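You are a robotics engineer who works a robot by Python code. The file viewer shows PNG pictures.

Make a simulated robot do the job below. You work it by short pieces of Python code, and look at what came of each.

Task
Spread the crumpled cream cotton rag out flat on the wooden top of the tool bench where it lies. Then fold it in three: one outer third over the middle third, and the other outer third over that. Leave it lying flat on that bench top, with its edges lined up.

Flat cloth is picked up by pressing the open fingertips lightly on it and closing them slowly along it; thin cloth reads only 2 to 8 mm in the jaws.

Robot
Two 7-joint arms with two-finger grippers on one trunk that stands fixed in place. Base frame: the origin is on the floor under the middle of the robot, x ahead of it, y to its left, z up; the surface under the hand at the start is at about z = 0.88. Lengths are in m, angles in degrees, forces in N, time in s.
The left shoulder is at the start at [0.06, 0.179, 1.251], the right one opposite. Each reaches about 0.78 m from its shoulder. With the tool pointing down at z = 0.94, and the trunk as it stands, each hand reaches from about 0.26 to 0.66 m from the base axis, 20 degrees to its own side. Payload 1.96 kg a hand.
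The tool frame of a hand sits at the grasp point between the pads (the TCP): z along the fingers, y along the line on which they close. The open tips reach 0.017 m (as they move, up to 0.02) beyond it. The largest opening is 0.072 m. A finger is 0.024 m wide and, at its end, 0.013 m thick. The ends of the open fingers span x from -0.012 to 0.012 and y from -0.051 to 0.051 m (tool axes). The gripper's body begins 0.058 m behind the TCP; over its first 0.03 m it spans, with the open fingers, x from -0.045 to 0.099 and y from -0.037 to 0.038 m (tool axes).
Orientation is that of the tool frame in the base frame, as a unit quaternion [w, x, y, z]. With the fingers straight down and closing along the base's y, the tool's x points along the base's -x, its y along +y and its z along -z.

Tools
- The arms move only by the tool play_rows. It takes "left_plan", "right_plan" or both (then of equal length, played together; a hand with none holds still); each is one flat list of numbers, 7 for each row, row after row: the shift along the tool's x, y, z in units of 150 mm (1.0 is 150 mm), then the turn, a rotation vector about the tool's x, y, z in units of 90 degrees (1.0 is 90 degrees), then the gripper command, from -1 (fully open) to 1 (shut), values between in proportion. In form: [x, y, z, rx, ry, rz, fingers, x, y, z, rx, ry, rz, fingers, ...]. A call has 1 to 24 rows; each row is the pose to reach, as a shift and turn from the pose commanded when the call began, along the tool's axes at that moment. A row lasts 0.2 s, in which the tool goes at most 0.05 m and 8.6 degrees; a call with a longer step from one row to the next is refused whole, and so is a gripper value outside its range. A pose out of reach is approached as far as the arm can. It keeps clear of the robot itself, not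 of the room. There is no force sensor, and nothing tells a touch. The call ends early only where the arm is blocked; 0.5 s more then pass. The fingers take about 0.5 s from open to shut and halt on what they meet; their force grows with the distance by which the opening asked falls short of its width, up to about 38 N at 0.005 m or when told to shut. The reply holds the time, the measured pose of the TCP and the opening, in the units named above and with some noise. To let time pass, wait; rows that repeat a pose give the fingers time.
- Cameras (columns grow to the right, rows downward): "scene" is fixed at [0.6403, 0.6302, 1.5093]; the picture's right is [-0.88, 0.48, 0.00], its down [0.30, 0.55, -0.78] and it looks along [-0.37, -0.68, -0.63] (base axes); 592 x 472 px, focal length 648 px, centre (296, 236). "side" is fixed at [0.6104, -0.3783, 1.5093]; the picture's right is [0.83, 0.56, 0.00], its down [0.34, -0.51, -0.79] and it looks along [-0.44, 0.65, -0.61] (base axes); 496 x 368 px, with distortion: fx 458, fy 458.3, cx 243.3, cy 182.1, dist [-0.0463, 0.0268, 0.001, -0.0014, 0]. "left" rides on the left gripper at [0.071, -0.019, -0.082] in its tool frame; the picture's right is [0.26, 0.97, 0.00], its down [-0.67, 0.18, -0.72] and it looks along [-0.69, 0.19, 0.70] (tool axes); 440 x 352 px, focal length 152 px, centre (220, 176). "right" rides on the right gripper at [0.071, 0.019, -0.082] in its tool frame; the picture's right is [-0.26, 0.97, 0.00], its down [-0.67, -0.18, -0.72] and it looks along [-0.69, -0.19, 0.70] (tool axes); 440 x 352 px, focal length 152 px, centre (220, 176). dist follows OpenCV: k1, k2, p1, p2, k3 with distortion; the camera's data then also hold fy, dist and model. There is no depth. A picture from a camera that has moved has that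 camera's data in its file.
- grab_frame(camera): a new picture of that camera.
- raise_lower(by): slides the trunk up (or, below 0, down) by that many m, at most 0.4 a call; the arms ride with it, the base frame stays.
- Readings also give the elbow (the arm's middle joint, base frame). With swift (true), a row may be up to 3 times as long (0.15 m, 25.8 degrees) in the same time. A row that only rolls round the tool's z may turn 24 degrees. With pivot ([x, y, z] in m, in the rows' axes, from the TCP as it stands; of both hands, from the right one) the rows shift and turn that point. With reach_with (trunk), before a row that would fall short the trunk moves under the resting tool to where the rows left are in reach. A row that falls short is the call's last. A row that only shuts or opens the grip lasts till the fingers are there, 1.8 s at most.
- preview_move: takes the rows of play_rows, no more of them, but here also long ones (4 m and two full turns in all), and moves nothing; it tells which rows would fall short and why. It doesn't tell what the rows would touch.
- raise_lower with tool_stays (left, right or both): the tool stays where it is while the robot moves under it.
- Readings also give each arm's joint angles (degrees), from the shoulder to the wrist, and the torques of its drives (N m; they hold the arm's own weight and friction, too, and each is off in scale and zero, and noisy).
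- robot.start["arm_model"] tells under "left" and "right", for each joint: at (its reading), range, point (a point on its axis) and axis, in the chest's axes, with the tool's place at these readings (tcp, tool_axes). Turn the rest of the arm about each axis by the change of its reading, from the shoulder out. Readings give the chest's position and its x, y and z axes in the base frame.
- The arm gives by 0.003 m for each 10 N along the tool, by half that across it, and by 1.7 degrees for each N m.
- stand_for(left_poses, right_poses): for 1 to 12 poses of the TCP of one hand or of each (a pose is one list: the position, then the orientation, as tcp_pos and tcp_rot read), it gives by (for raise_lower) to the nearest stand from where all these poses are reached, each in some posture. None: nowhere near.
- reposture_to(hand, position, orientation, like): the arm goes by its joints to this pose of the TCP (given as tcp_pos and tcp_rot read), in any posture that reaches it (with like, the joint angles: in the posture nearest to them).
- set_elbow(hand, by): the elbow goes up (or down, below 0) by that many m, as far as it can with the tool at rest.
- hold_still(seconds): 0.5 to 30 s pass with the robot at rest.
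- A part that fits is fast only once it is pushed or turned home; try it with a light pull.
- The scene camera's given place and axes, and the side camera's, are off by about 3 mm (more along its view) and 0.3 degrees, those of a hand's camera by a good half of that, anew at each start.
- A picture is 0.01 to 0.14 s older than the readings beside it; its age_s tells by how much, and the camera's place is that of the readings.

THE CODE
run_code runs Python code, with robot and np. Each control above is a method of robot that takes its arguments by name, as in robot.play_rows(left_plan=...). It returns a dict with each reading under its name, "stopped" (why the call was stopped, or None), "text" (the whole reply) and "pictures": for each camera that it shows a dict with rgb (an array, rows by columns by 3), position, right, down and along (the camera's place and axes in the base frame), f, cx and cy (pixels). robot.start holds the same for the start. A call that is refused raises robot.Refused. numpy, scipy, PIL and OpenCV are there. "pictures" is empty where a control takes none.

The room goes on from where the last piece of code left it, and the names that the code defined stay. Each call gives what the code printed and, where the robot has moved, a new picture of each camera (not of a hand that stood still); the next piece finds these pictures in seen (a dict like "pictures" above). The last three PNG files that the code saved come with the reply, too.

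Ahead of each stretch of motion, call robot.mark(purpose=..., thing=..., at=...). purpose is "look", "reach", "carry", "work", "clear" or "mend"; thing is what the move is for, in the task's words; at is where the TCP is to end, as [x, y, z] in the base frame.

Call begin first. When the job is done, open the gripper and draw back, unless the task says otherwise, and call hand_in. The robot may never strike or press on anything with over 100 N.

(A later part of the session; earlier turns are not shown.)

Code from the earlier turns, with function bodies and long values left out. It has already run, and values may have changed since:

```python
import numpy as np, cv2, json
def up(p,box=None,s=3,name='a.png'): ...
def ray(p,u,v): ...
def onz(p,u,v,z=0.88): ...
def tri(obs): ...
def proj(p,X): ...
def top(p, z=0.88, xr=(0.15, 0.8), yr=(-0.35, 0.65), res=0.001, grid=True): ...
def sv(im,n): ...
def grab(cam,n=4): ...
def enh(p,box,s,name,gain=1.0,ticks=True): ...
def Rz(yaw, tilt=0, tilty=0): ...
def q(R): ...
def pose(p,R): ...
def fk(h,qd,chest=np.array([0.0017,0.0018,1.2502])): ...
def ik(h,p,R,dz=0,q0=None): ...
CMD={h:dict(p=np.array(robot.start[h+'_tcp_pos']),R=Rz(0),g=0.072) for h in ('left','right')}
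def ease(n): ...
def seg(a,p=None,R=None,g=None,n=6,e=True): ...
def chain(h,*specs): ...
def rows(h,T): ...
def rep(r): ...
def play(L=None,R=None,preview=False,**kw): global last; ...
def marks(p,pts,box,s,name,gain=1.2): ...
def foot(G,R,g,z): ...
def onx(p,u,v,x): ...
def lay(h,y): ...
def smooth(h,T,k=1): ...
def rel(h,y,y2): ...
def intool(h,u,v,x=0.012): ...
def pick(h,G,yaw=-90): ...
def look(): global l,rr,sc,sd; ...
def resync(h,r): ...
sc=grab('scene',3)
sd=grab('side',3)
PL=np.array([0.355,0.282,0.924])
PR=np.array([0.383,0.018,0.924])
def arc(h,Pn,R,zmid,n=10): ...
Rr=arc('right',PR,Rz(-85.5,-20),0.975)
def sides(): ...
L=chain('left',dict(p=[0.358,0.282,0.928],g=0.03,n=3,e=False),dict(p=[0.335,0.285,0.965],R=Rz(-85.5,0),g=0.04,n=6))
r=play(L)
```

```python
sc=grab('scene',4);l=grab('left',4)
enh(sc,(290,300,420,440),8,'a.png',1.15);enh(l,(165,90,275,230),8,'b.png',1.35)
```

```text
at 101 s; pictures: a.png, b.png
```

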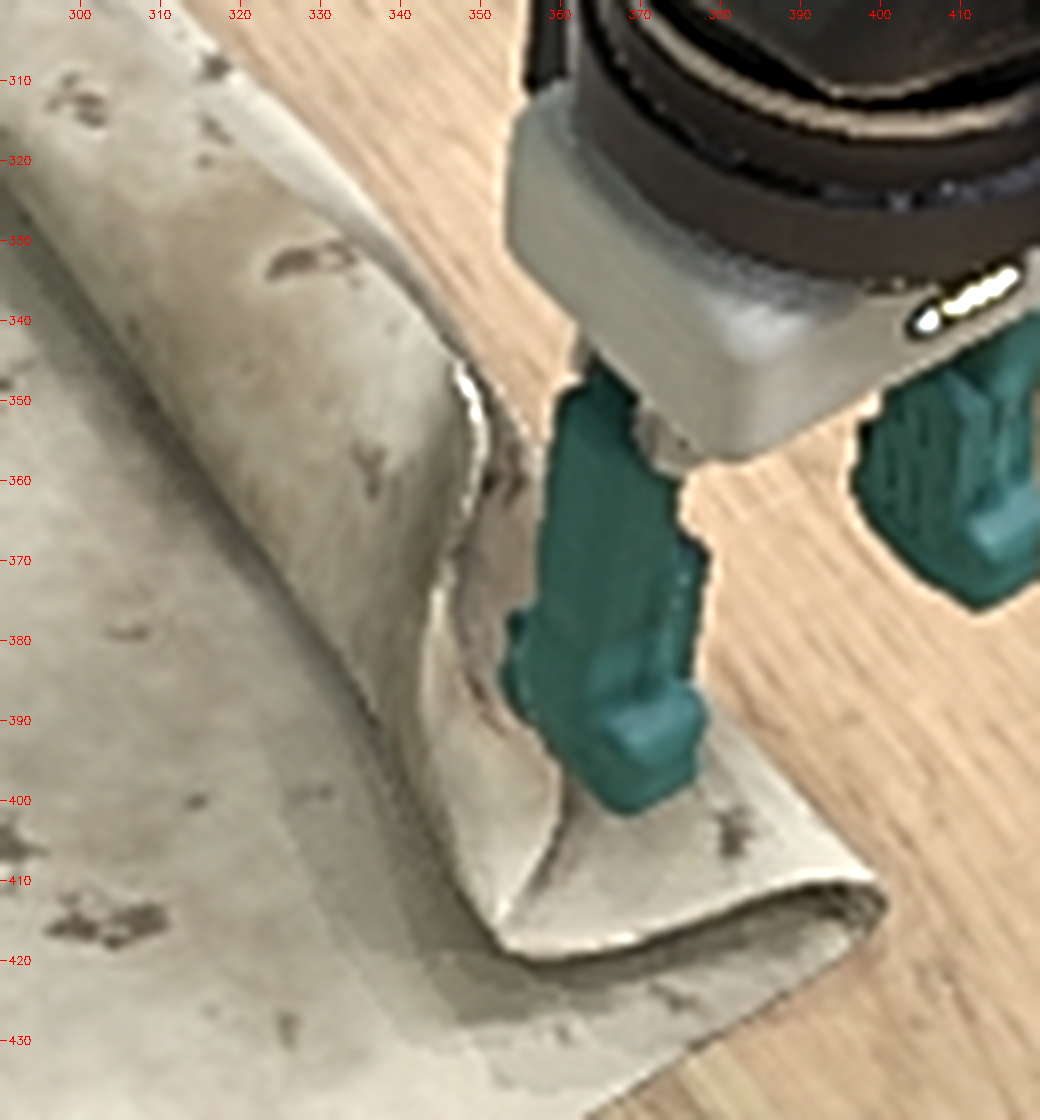

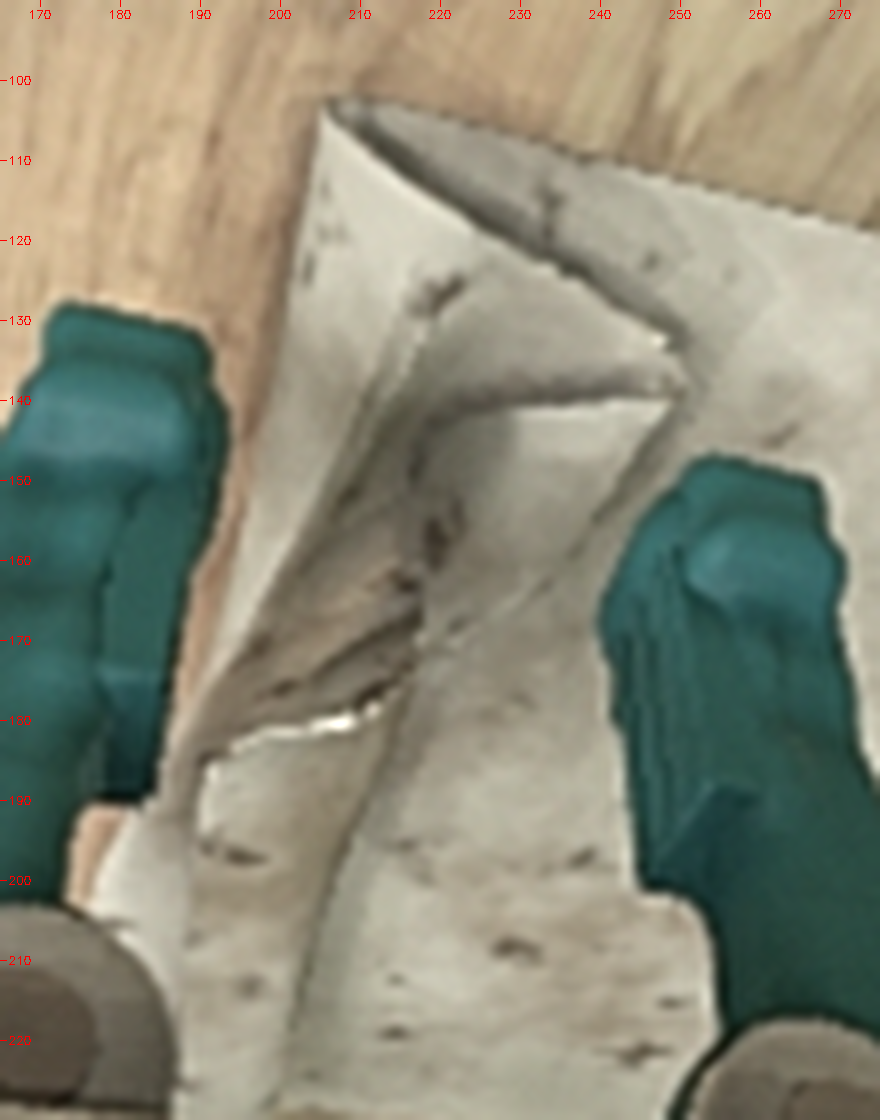

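```python
for n,a,b in [('apex',(400.5,413),(206,103)),('K',(353,418.5),(250,137)),('S6',(382,404),(219.5,127)),('S1',(350.5,387),(220,157)),('S2',(347,369),(212,177)),('arch',(349,349),(206,180.5)),('arch2',(347,345),(192,185)),('S3',(329,332.5),(194,196.5)),('crease',(361,400),(224,141.5)),('S5?',(353,360),(207,173)),('ridge',(343,388),(232,163))]:
    print(n,tri([(sc,*a),(l,*b)]))
# epipolar line of left-cam corner candidate in the scene picture
for z in (0.885,0.89,0.9,0.91): 
    X=onz(l,218.5,143.5,z);print(z,X.round(4),proj(sc,X).round(1))
sv(np.hstack([top(sc,0.90,(0.28,0.42),(0.14,0.32),0.00025),top(l,0.90,(0.28,0.42),(0.14,0.32),0.00025)]),'a.png')
```

```text
apex (array([0.318 , 0.2912, 0.8833]), [0.0009, 0.0009])
K (array([0.3746, 0.2772, 0.8949]), [0.0015, 0.0015])
S6 (array([0.3373, 0.2794, 0.8994]), [0.0014, 0.0014])
S1 (array([0.3528, 0.2383, 0.8941]), [0.0017, 0.0017])
S2 (array([0.3495, 0.2237, 0.9139]), [0.0046, 0.0046])
arch (array([0.3407, 0.2144, 0.9231]), [0.003, 0.003])
arch2 (array([0.3294, 0.1932, 0.911 ]), [0.0022, 0.0022])
S3 (array([0.3377, 0.1647, 0.9092]), [0.0014, 0.0014])
crease (array([0.3505, 0.2579, 0.8896]), [0.0009, 0.0009])
S5? (array([0.3403, 0.2231, 0.9158]), [0.0007, 0.0007])
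ridge (array([0.3666, 0.243 , 0.9057]), [0.0014, 0.0014])
0.885 [0.3463 0.249  0.885 ] [359.3 394.7]
0.89 [0.3452 0.2522 0.89  ] [361.8 393.7]
0.9 [0.3431 0.2586 0.9   ] [366.9 391.5]
0.91 [0.341 0.265 0.91 ] [372.2 389.3]
at 101 s; pictures: a.png
```

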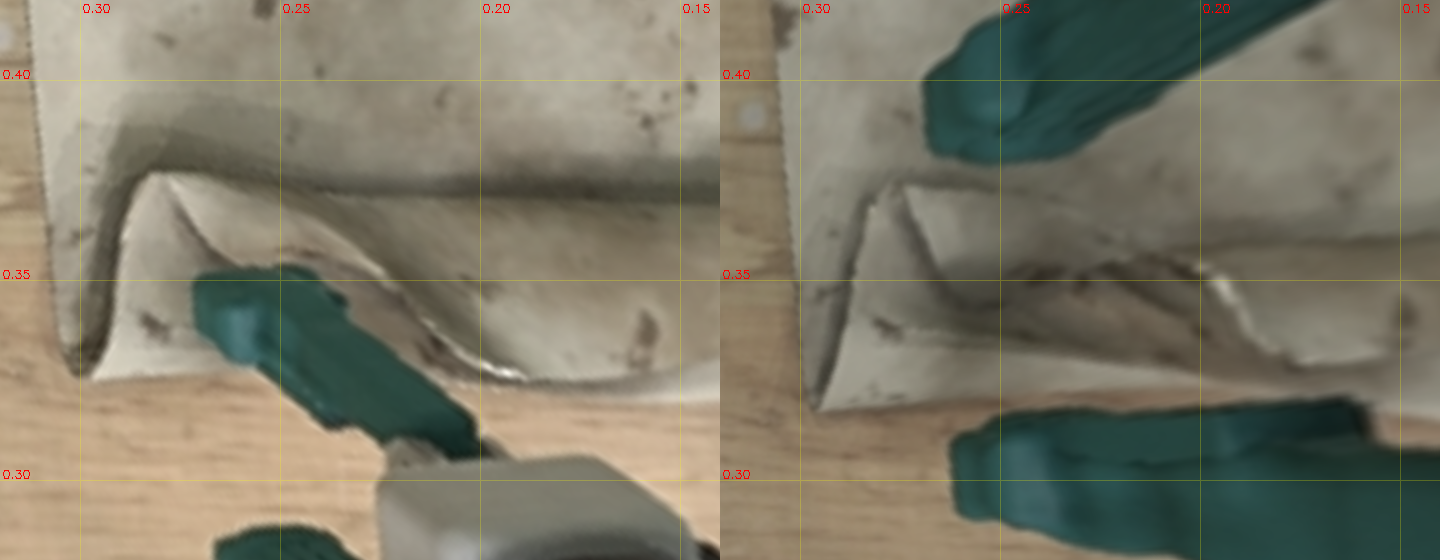

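```python
G=np.array([0.356,0.221,0.918])
robot.mark(purpose='mend',thing='cream cotton rag (near hem, left)',at=[float(x) for x in G])
L=smooth('left',chain('left',dict(p=[0.355,0.221,0.958],R=Rz(-90),g=0.046,n=5),dict(p=G,n=5)))
L+=seg(L[-1],g=0.0,n=6,e=False)
r=play(L);look();sides()
```

```text
t 111.1 stopped None
left [0.3576, 0.2196, 0.9172] err mm [ 1.6 -1.4 -0.8] deg [-0.4 -0.1 -0.3] gap 0.0013 
   q [12.9, 46.5, 4.6, 125.6, -20.3, 8.3, -79.8] tq [-0.05, -7.22, 0.81, -1.91, -0.1, 0.01, -0.16]
right [0.3828, 0.0174, 0.9216] err mm [-0.2 -0.6 -2.4] deg [ 0.1 -0.2 -0.1] gap 0.0019 
   q [-21.3, 59.7, 6.9, 91.9, 3.5, 46.3, 108.5] tq [-0.04, -11.38, 0.55, -3.9, -0.06, 0.64, -0.07]
chest [0.0022, 0.0015, 1.2507]
at 113 s; pictures: scene, left, side, a.png, b.png, c.png
```

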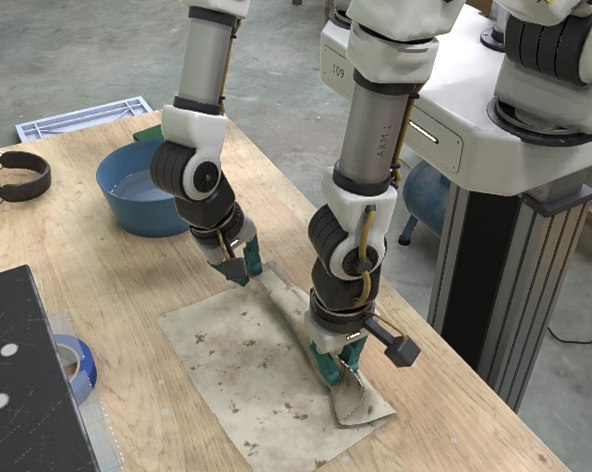

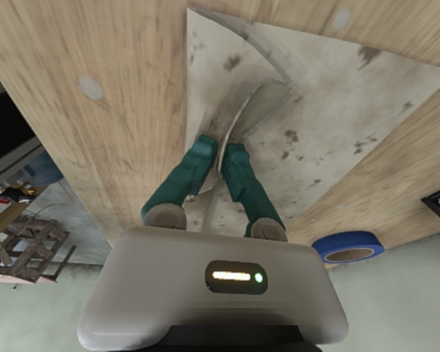

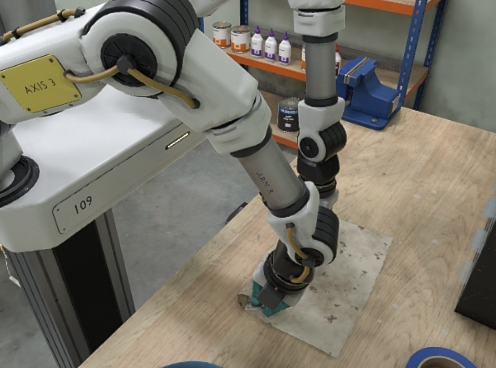

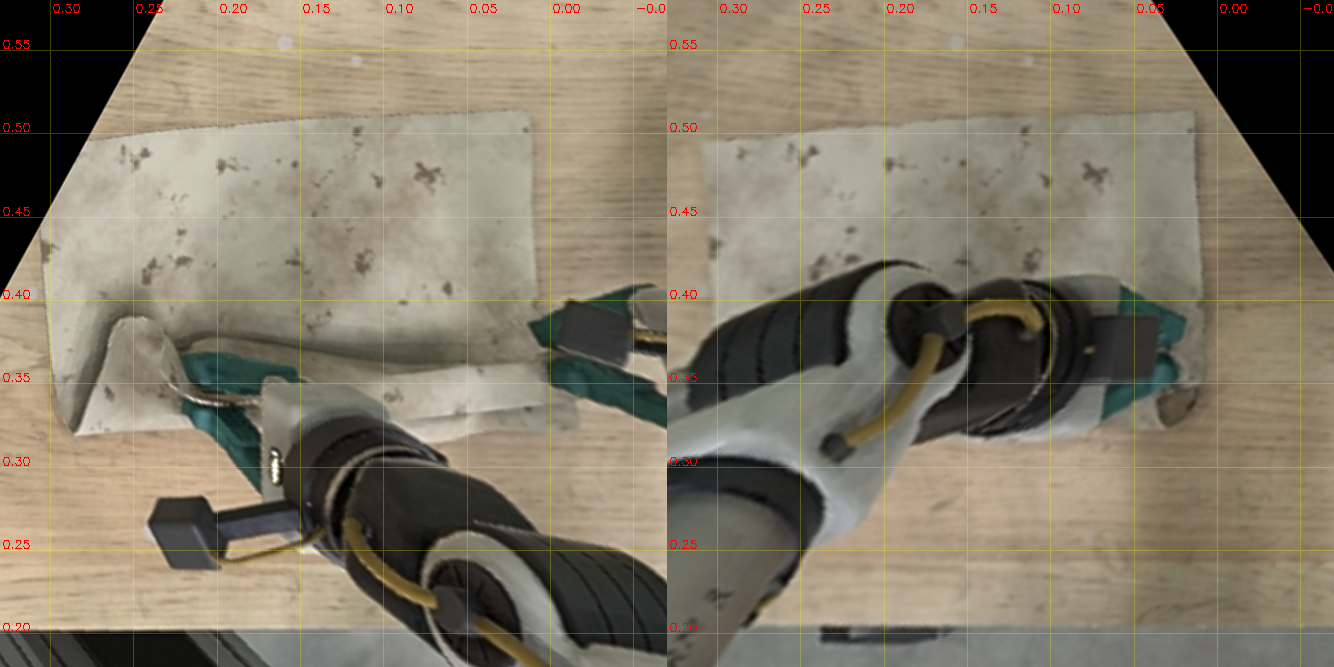

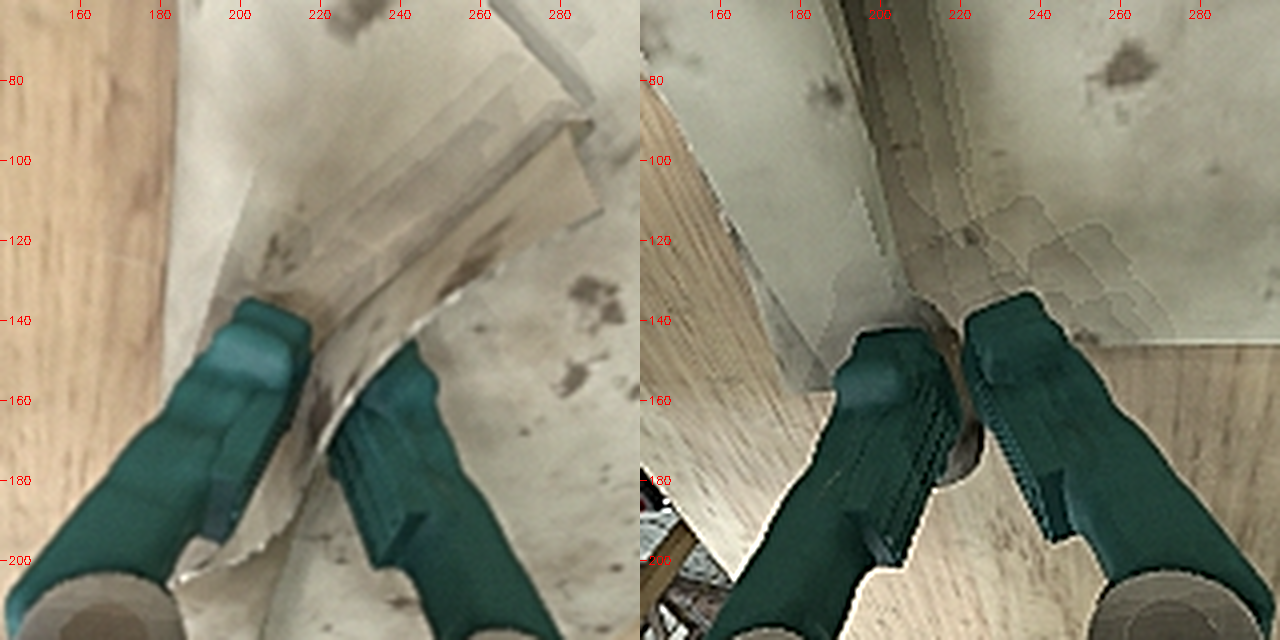

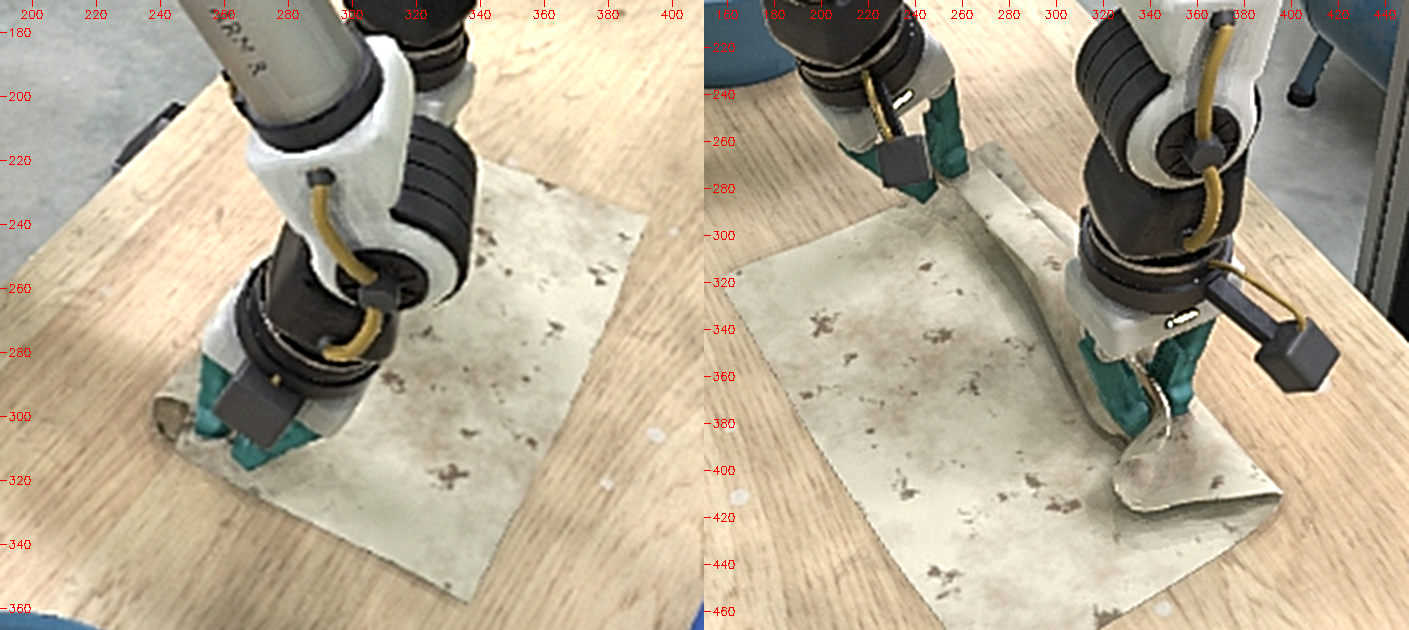

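```python
robot.mark(purpose='work',thing='cream cotton rag (fold near third)',at=[0.383,0.245,0.915])
L=smooth('left',chain('left',dict(p=[0.343,0.240,0.963],R=Rz(-87,-4),n=6),dict(p=[0.368,0.244,0.945],R=Rz(-86,-10),n=3,e=False),dict(p=[0.383,0.245,0.915],R=Rz(-86,-15),n=4,e=False)))
r=play(L);look();sides()
```

```text
t 117.5 stopped None
left [0.3832, 0.2439, 0.9147] err mm [ 0.2 -1.1 -0.3] deg [-0.5 -0.1  0.1] gap 0.0013 
   q [18.2, 54.5, 8.9, 106.6, -17.3, 35.2, -82.6] tq [0.4, -9.02, 0.09, -3.37, -0.52, 0.26, -0.05]
right [0.3827, 0.0184, 0.9227] err mm [-0.3  0.4 -1.3] deg [ 0.2 -0.3 -0.1] gap 0.0019 
   q [-21.3, 59.7, 7.0, 92.0, 3.6, 46.2, 108.5] tq [1.05, -11.1, -0.41, -3.41, -0.57, 0.99, -0.07]
chest [0.0029, 0.0024, 1.251]
at 120 s; pictures: scene, left, side, a.png, b.png, c.png
```

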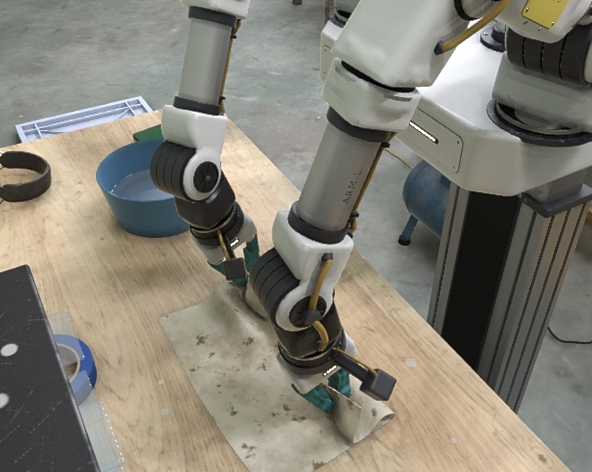

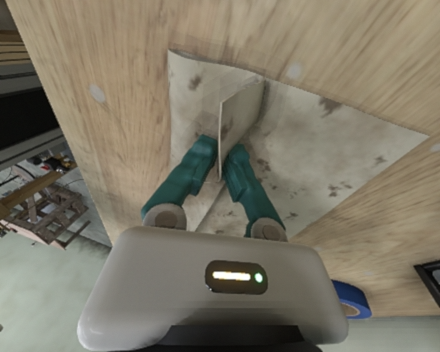

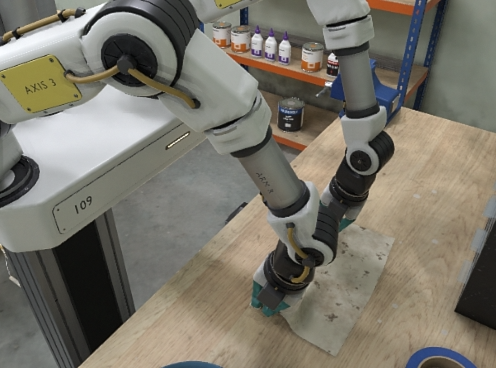

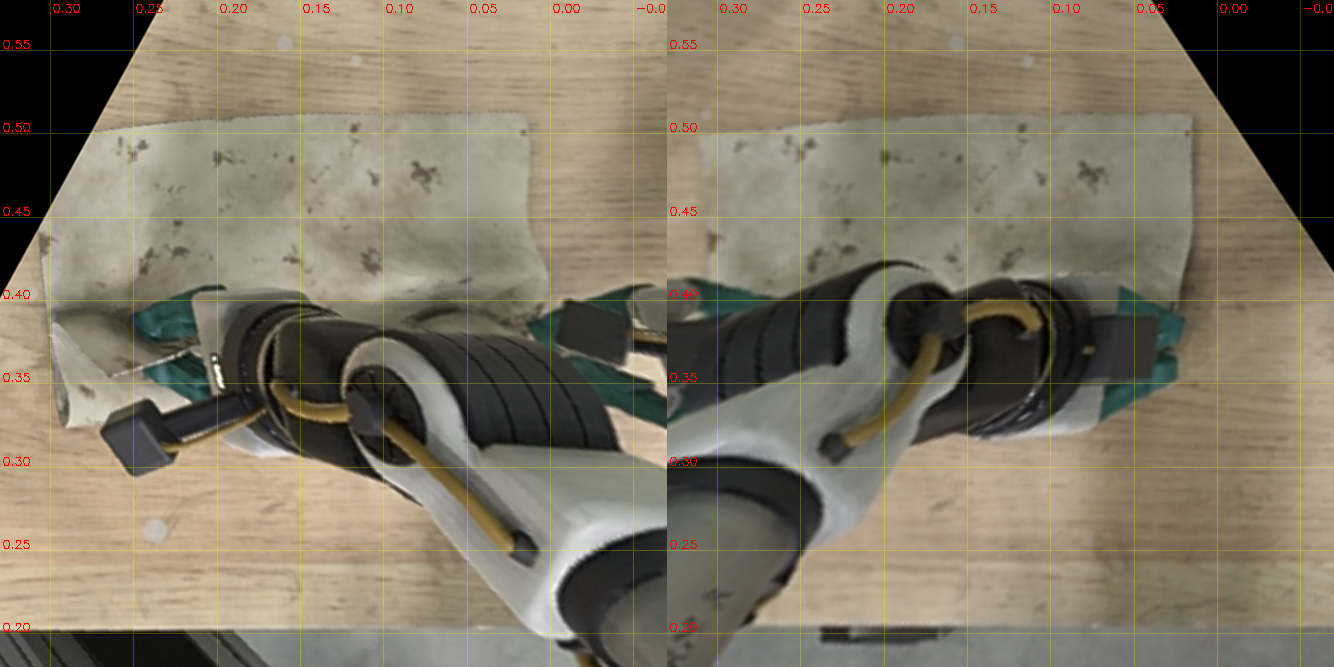

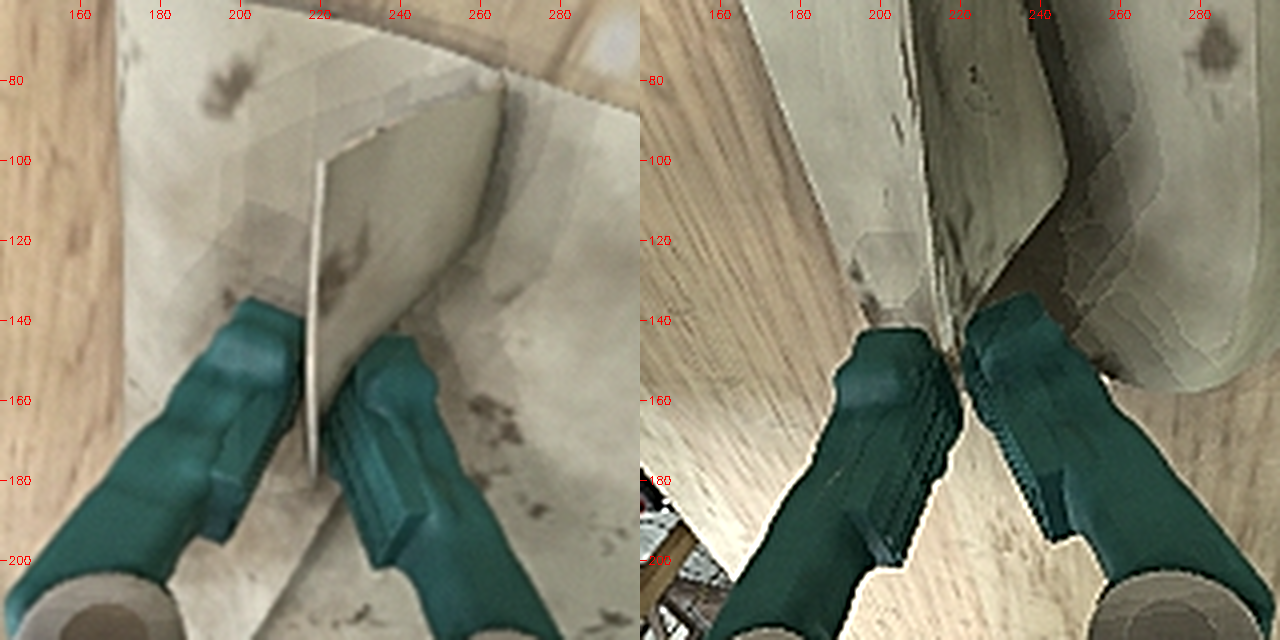

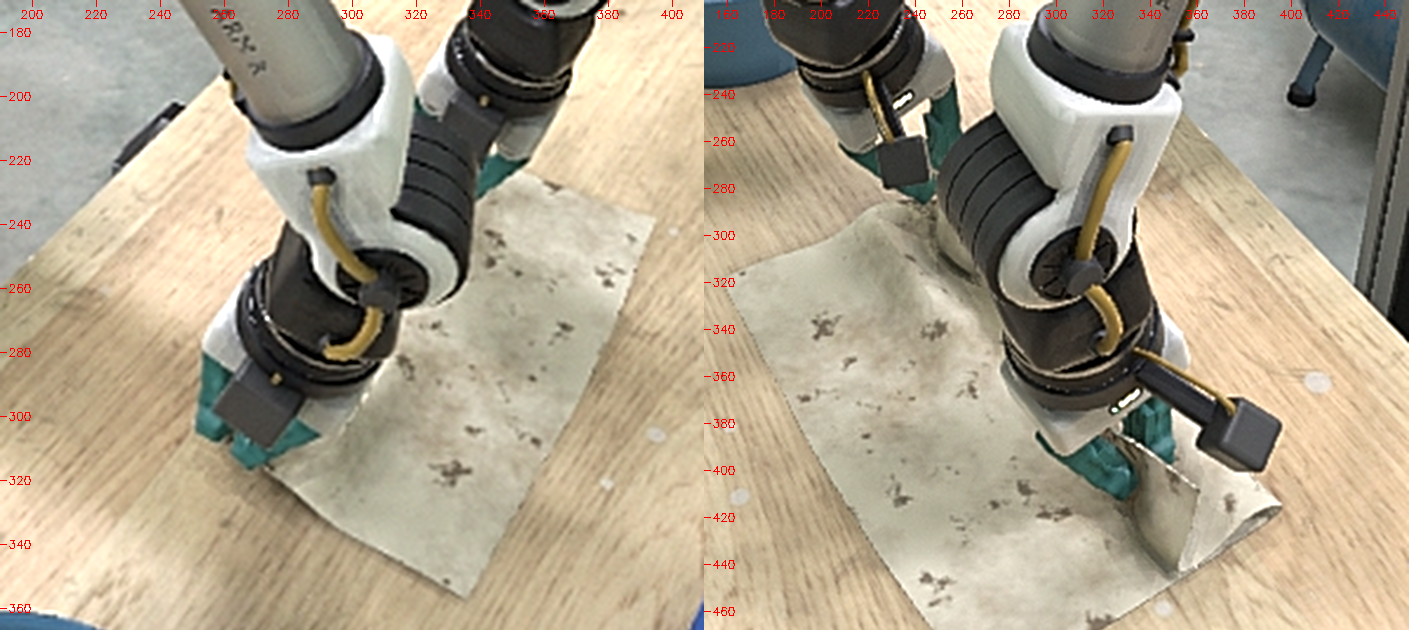

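```python
sc=grab('scene',2);l=grab('left',2);rr=grab('right',2);sd=grab('side',2)
enh(rr,(120,0,380,220),4,'a.png',1.5);enh(l,(130,20,330,240),4,'b.png',1.35);enh(sc,(150,250,410,472),4,'c.png',1.15)
print(tri([(sc,361,408.5),(l,220,100)]),tri([(sc,353,443),(l,266,80)]),tri([(sc,396,415),(l,167,51)]))
```

```text
(array([0.3694, 0.2858, 0.9173]), [0.0009, 0.0009]) (array([0.3872, 0.2984, 0.8828]), [0.0006, 0.0006]) (array([0.3183, 0.2871, 0.8749]), [0.0014, 0.0014])
at 127 s; pictures: a.png, b.png, c.png
```

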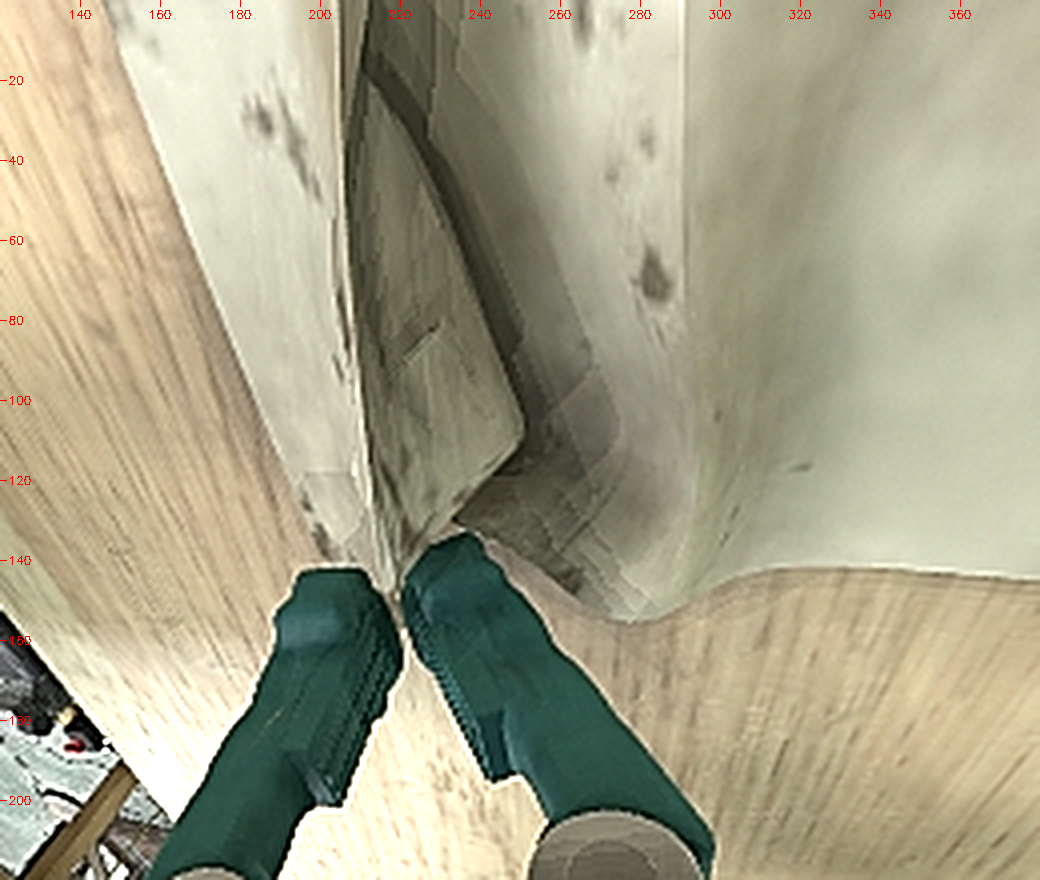

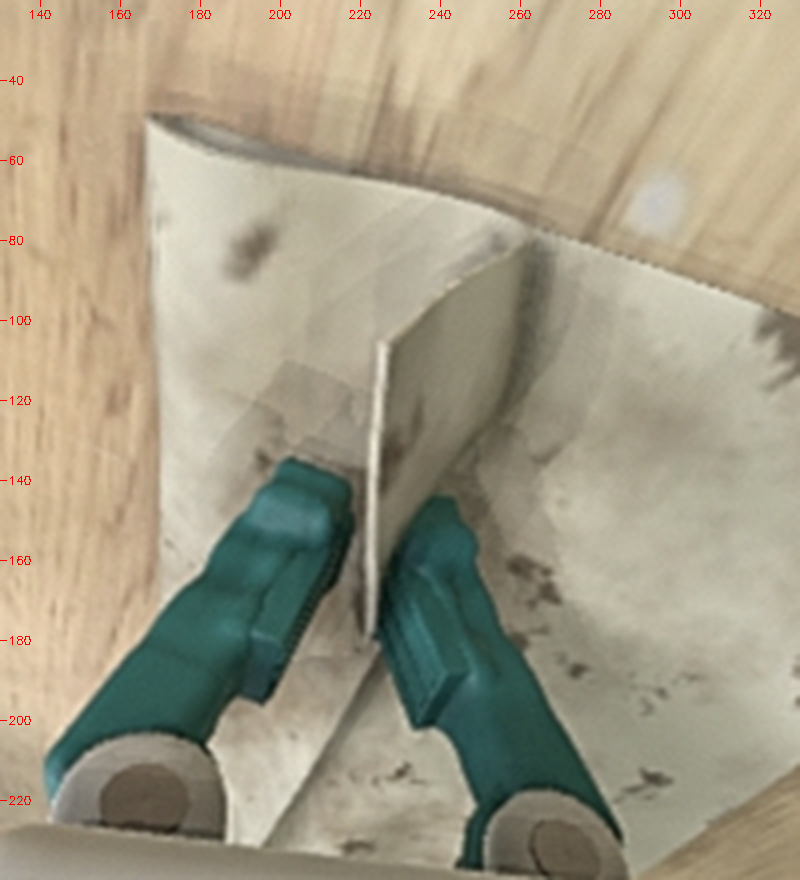

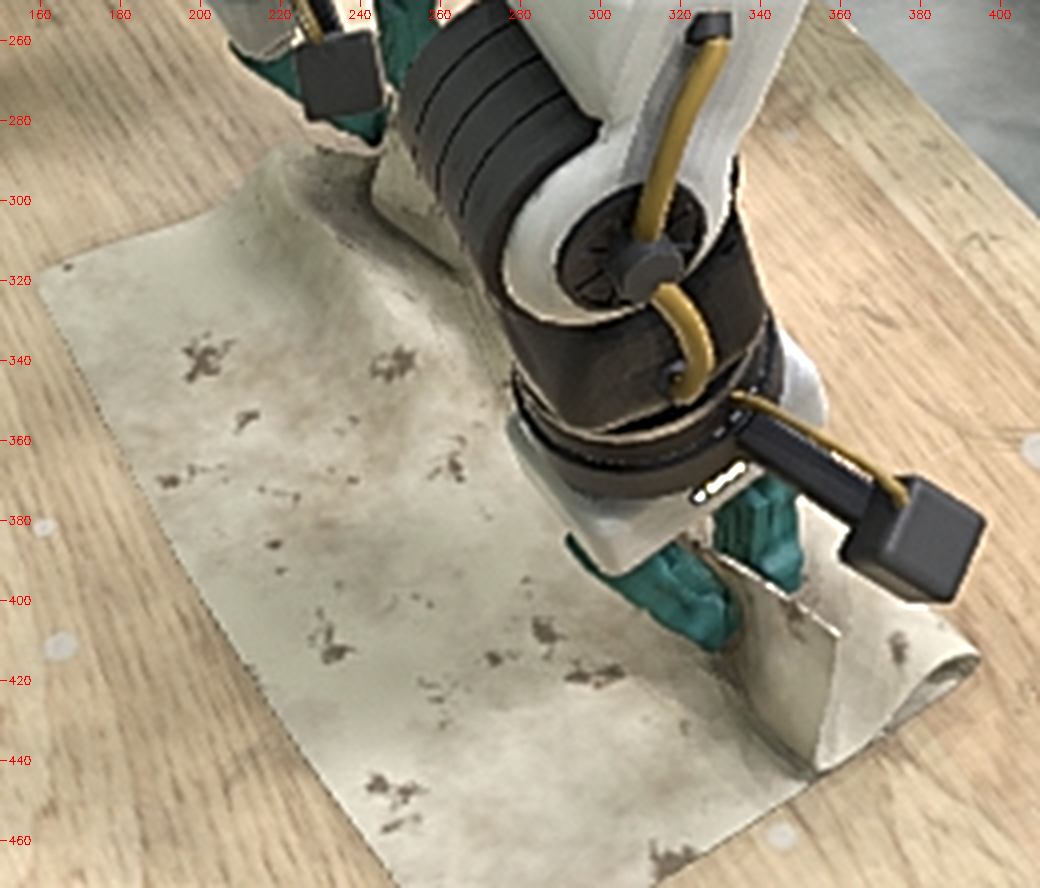

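```python
robot.mark(purpose='mend',thing='cream cotton rag (near right corner)',at=[0.36,0.018,0.965])
CMD['right']['p']=CMD['right']['p']+np.array([-0.0003,0,-0.0015])
Rr=chain('right',dict(p=[0.385,0.018,0.927],g=0.03,n=3,e=False),dict(p=[0.36,0.018,0.965],R=Rz(-88,0),g=0.042,n=6))
r=play(None,Rr);look();sides()
sc=grab('scene',2);rr=grab('right',2);sd=grab('side',2)
enh(rr,(140,0,320,200),5,'b.png',1.5)
```

```text
t 130.2 stopped None
left [0.3832, 0.2446, 0.9139] err mm [ 0.2 -0.4 -1.1] deg [-0.3 -0.1  0. ] gap 0.0013 
   q [18.2, 54.5, 8.7, 106.6, -17.4, 35.1, -82.6] tq [-0.83, -8.7, 1.14, -2.92, -0.11, 0.24, -0.1]
right [0.3602, 0.0172, 0.9654] err mm [ 0.2 -0.8  0.4] deg [0.3 0.2 0.1] gap 0.0421 
   q [-31.9, 41.3, 1.1, 116.0, -1.1, 22.5, 121.6] tq [0.04, -9.46, 0.06, -4.03, -0.17, 0.06, -0.09]
chest [0.0025, 0.0024, 1.2506]
at 137 s; pictures: scene, right, side, a.png, c.png, b.png
```

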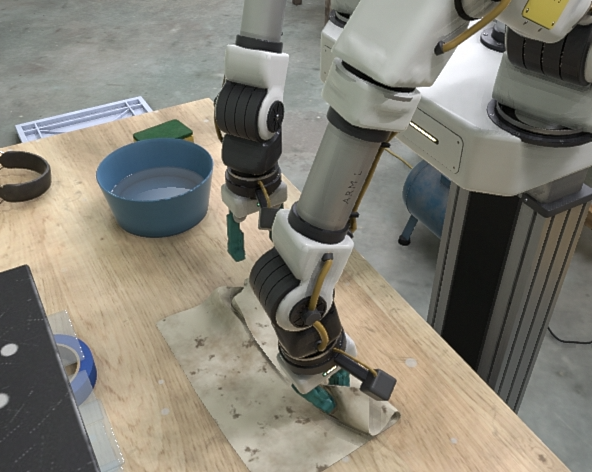

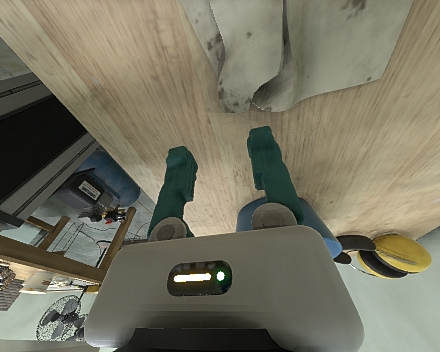

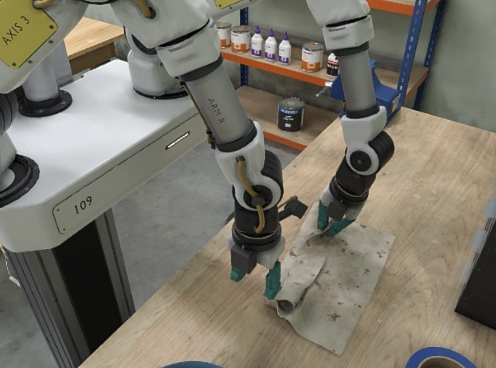

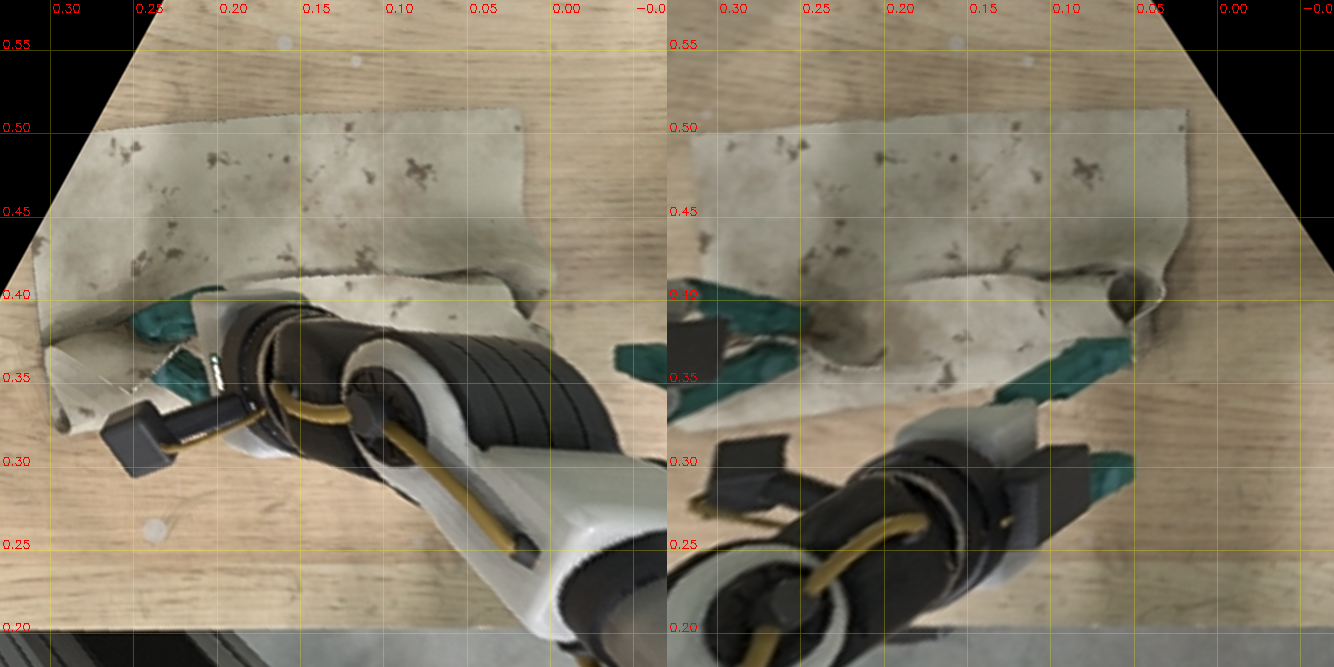

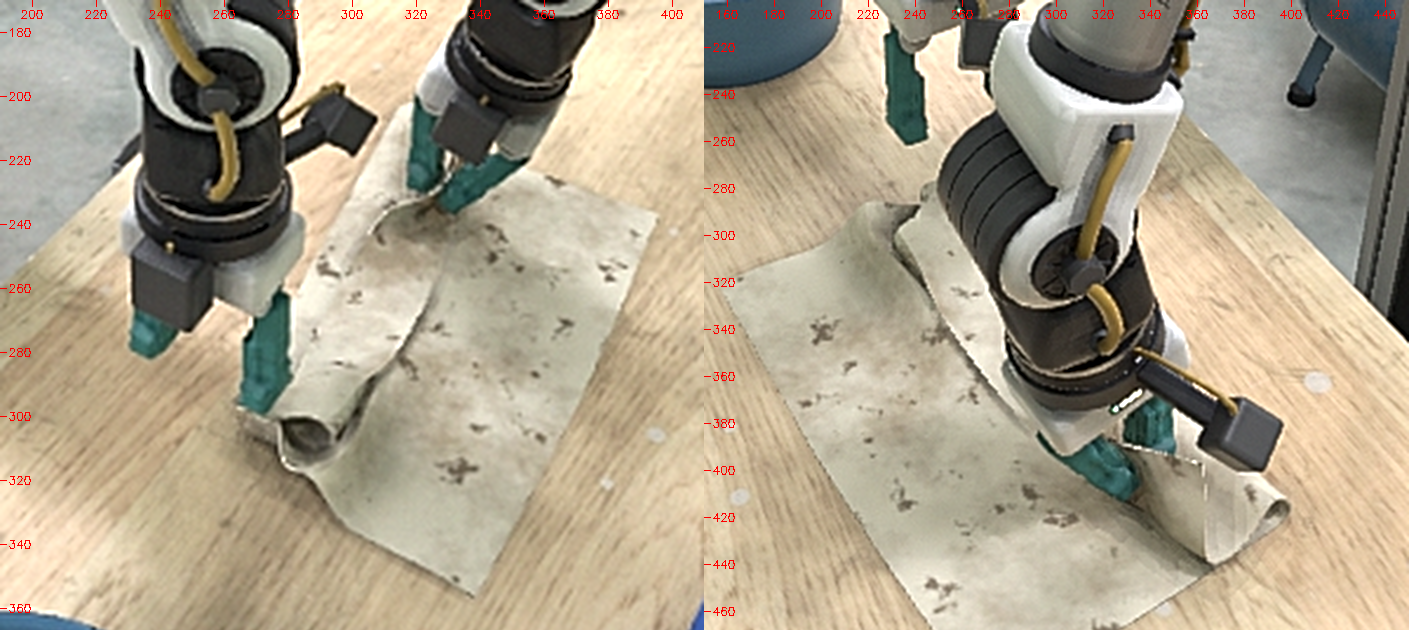

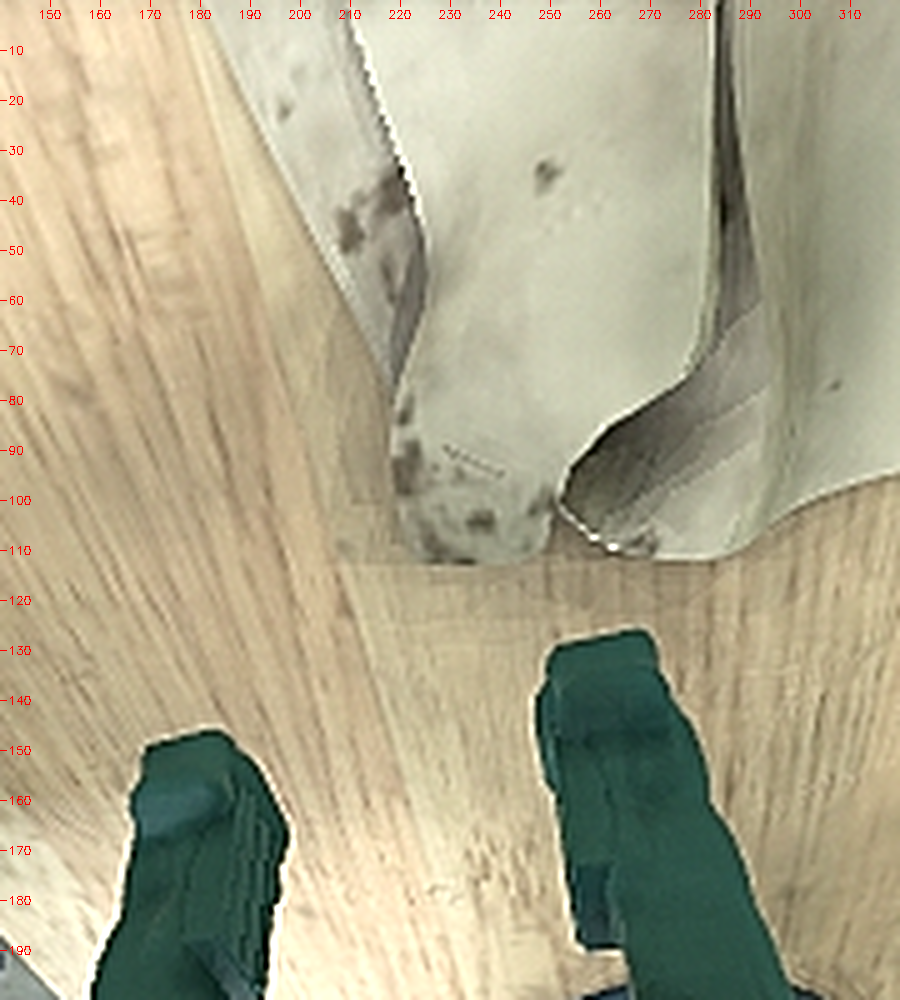

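```python
sc=grab('scene',2);rr=grab('right',3);sd=grab('side',4)
enh(sd,(255,215,350,335),9,'a.png',1.35);enh(rr,(170,0,310,125),7,'b.png',1.4);enh(sc,(200,265,290,345),9,'c.png',1.2)
```

```text
at 145 s; pictures: a.png, b.png, c.png
```

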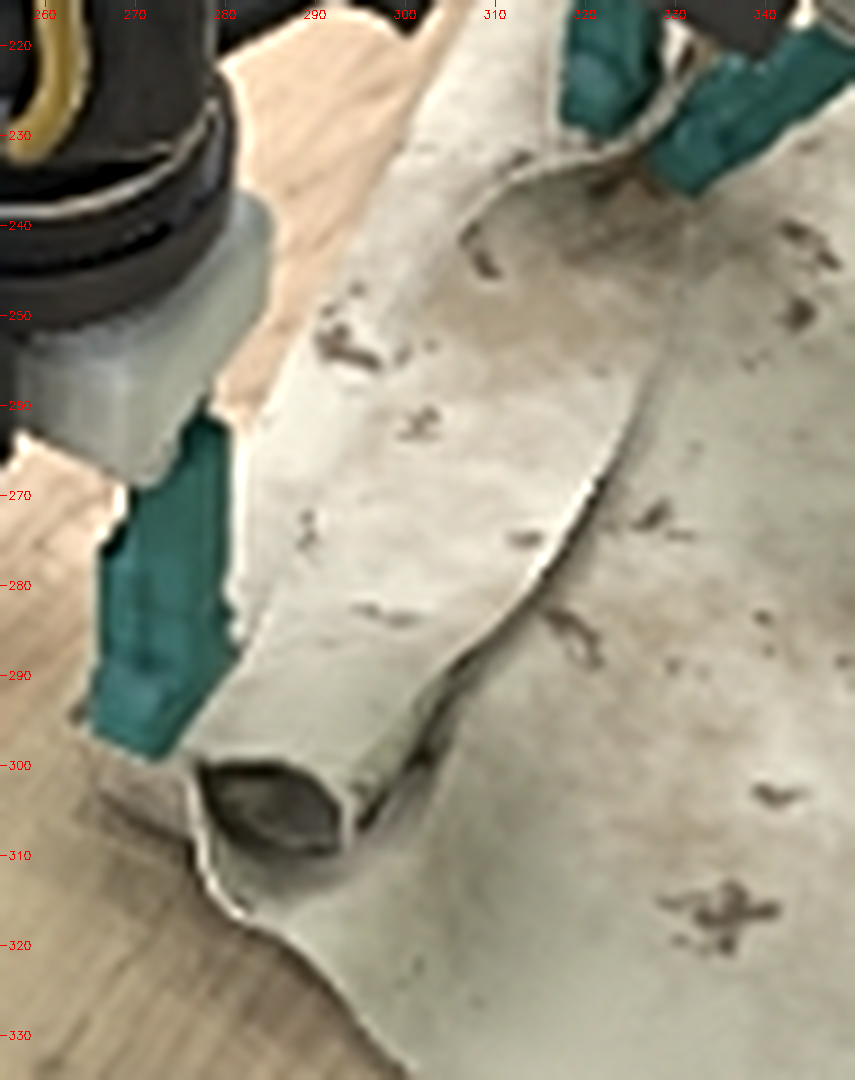

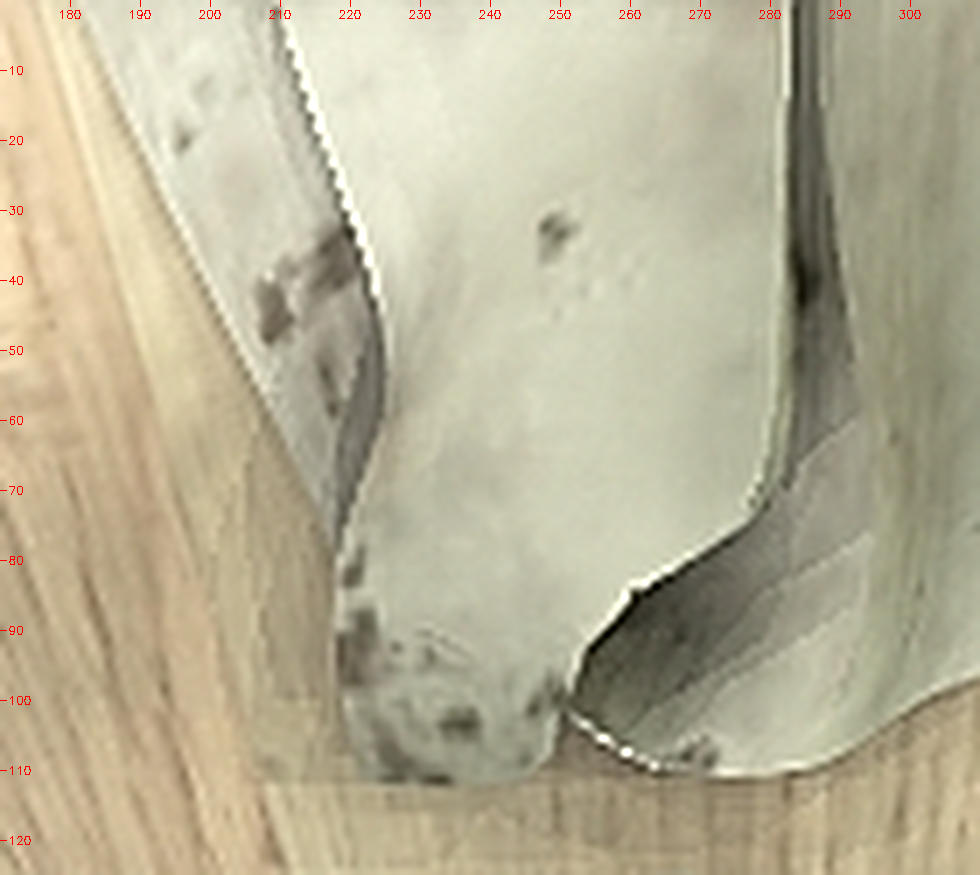

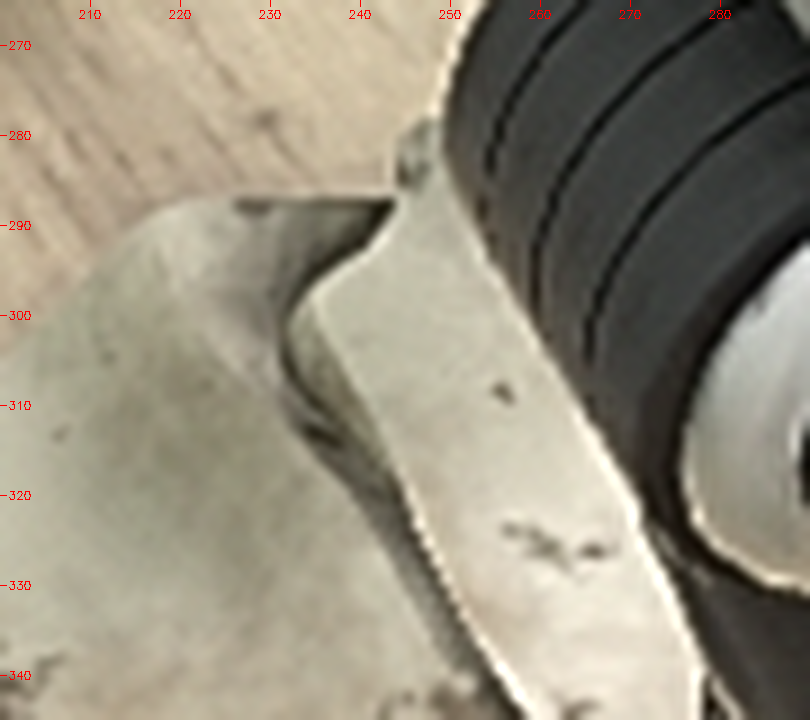

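```python
print('P',tri([(rr,251,101.5),(sd,277,300),(sc,243.5,287.5)]))
print('dot',tri([(rr,249,33.5),(sc,255.7,308.5)]))
print('hairpin',tri([(rr,279,72),(sc,234,298),(sd,293,304)]))
print('stain .115',tri([(rr,269,108),(sc,228,288)]))
print('stain .168',tri([(rr,307.5,76.5),(sc,206.5,313.3)]))
print('side stain',tri([(rr,248.5,99),(sc,245.5,284.5)]))
print('R',tri([(sd,298,283.3),(sc,261,325.5)]))
print('corner?',tri([(rr,222,110),(sd,263.5,295)]))
for z in (0.885,0.895,0.905,0.915):
    print(z,[ (onz(rr,u,v,z).round(3)[:2].tolist(),proj(sc,onz(rr,u,v,z)).round(0).tolist(),proj(sd,onz(rr,u,v,z)).round(0).tolist()) for u,v in [(210,0),(224,50),(218,78),(222,110)]])
for n,(u,v) in dict(S3=(308,243),S4=(302,262),x=(289,275),R=(298,283.3)).items(): print(n,onz(sd,u,v,0.9).round(3))
```

```text
P (array([0.3935, 0.0367, 0.9074]), [0.0036, 0.0021, 0.0034])
dot (array([0.3957, 0.0767, 0.8994]), [0.0012, 0.0012])
hairpin (array([0.4159, 0.0495, 0.9039]), [0.0007, 0.0009, 0.0012])
stain .115 (array([0.4101, 0.0177, 0.8936]), [0.0007, 0.0007])
stain .168 (array([0.4496, 0.0323, 0.8769]), [0.0006, 0.0006])
side stain (array([0.3904, 0.0348, 0.9054]), [0.0011, 0.0011])
R (array([0.4002, 0.1001, 0.8922]), [0.0009, 0.0009])
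corner? (array([0.3676, 0.0339, 0.9092]), [0.0026, 0.0026])
0.885 [([0.371, 0.1], [281.0, 321.0], [284.0, 279.0]), ([0.375, 0.071], [269.0, 308.0], [277.0, 291.0]), ([0.366, 0.053], [269.0, 298.0], [267.0, 296.0]), ([0.363, 0.023], [261.0, 284.0], [256.0, 307.0])]
0.895 [([0.372, 0.099], [281.0, 315.0], [284.0, 276.0]), ([0.375, 0.072], [269.0, 304.0], [278.0, 287.0]), ([0.366, 0.055], [269.0, 293.0], [268.0, 291.0]), ([0.364, 0.027], [262.0, 281.0], [258.0, 302.0])]
0.905 [([0.372, 0.098], [280.0, 310.0], [284.0, 272.0]), ([0.376, 0.073], [269.0, 299.0], [278.0, 283.0]), ([0.367, 0.057], [269.0, 289.0], [269.0, 287.0]), ([0.365, 0.031], [262.0, 277.0], [260.0, 296.0])]
0.915 [([0.372, 0.098], [279.0, 304.0], [284.0, 269.0]), ([0.376, 0.074], [269.0, 294.0], [279.0, 278.0]), ([0.368, 0.059], [269.0, 285.0], [270.0, 282.0]), ([0.366, 0.035], [263.0, 274.0], [262.0, 291.0])]
S3 [0.371 0.189 0.9  ]
S4 [0.384 0.141 0.9  ]
x [0.38  0.102 0.9  ]
R [0.402 0.094 0.9  ]
at 145 s; pictures: none, as the robot has not moved
```

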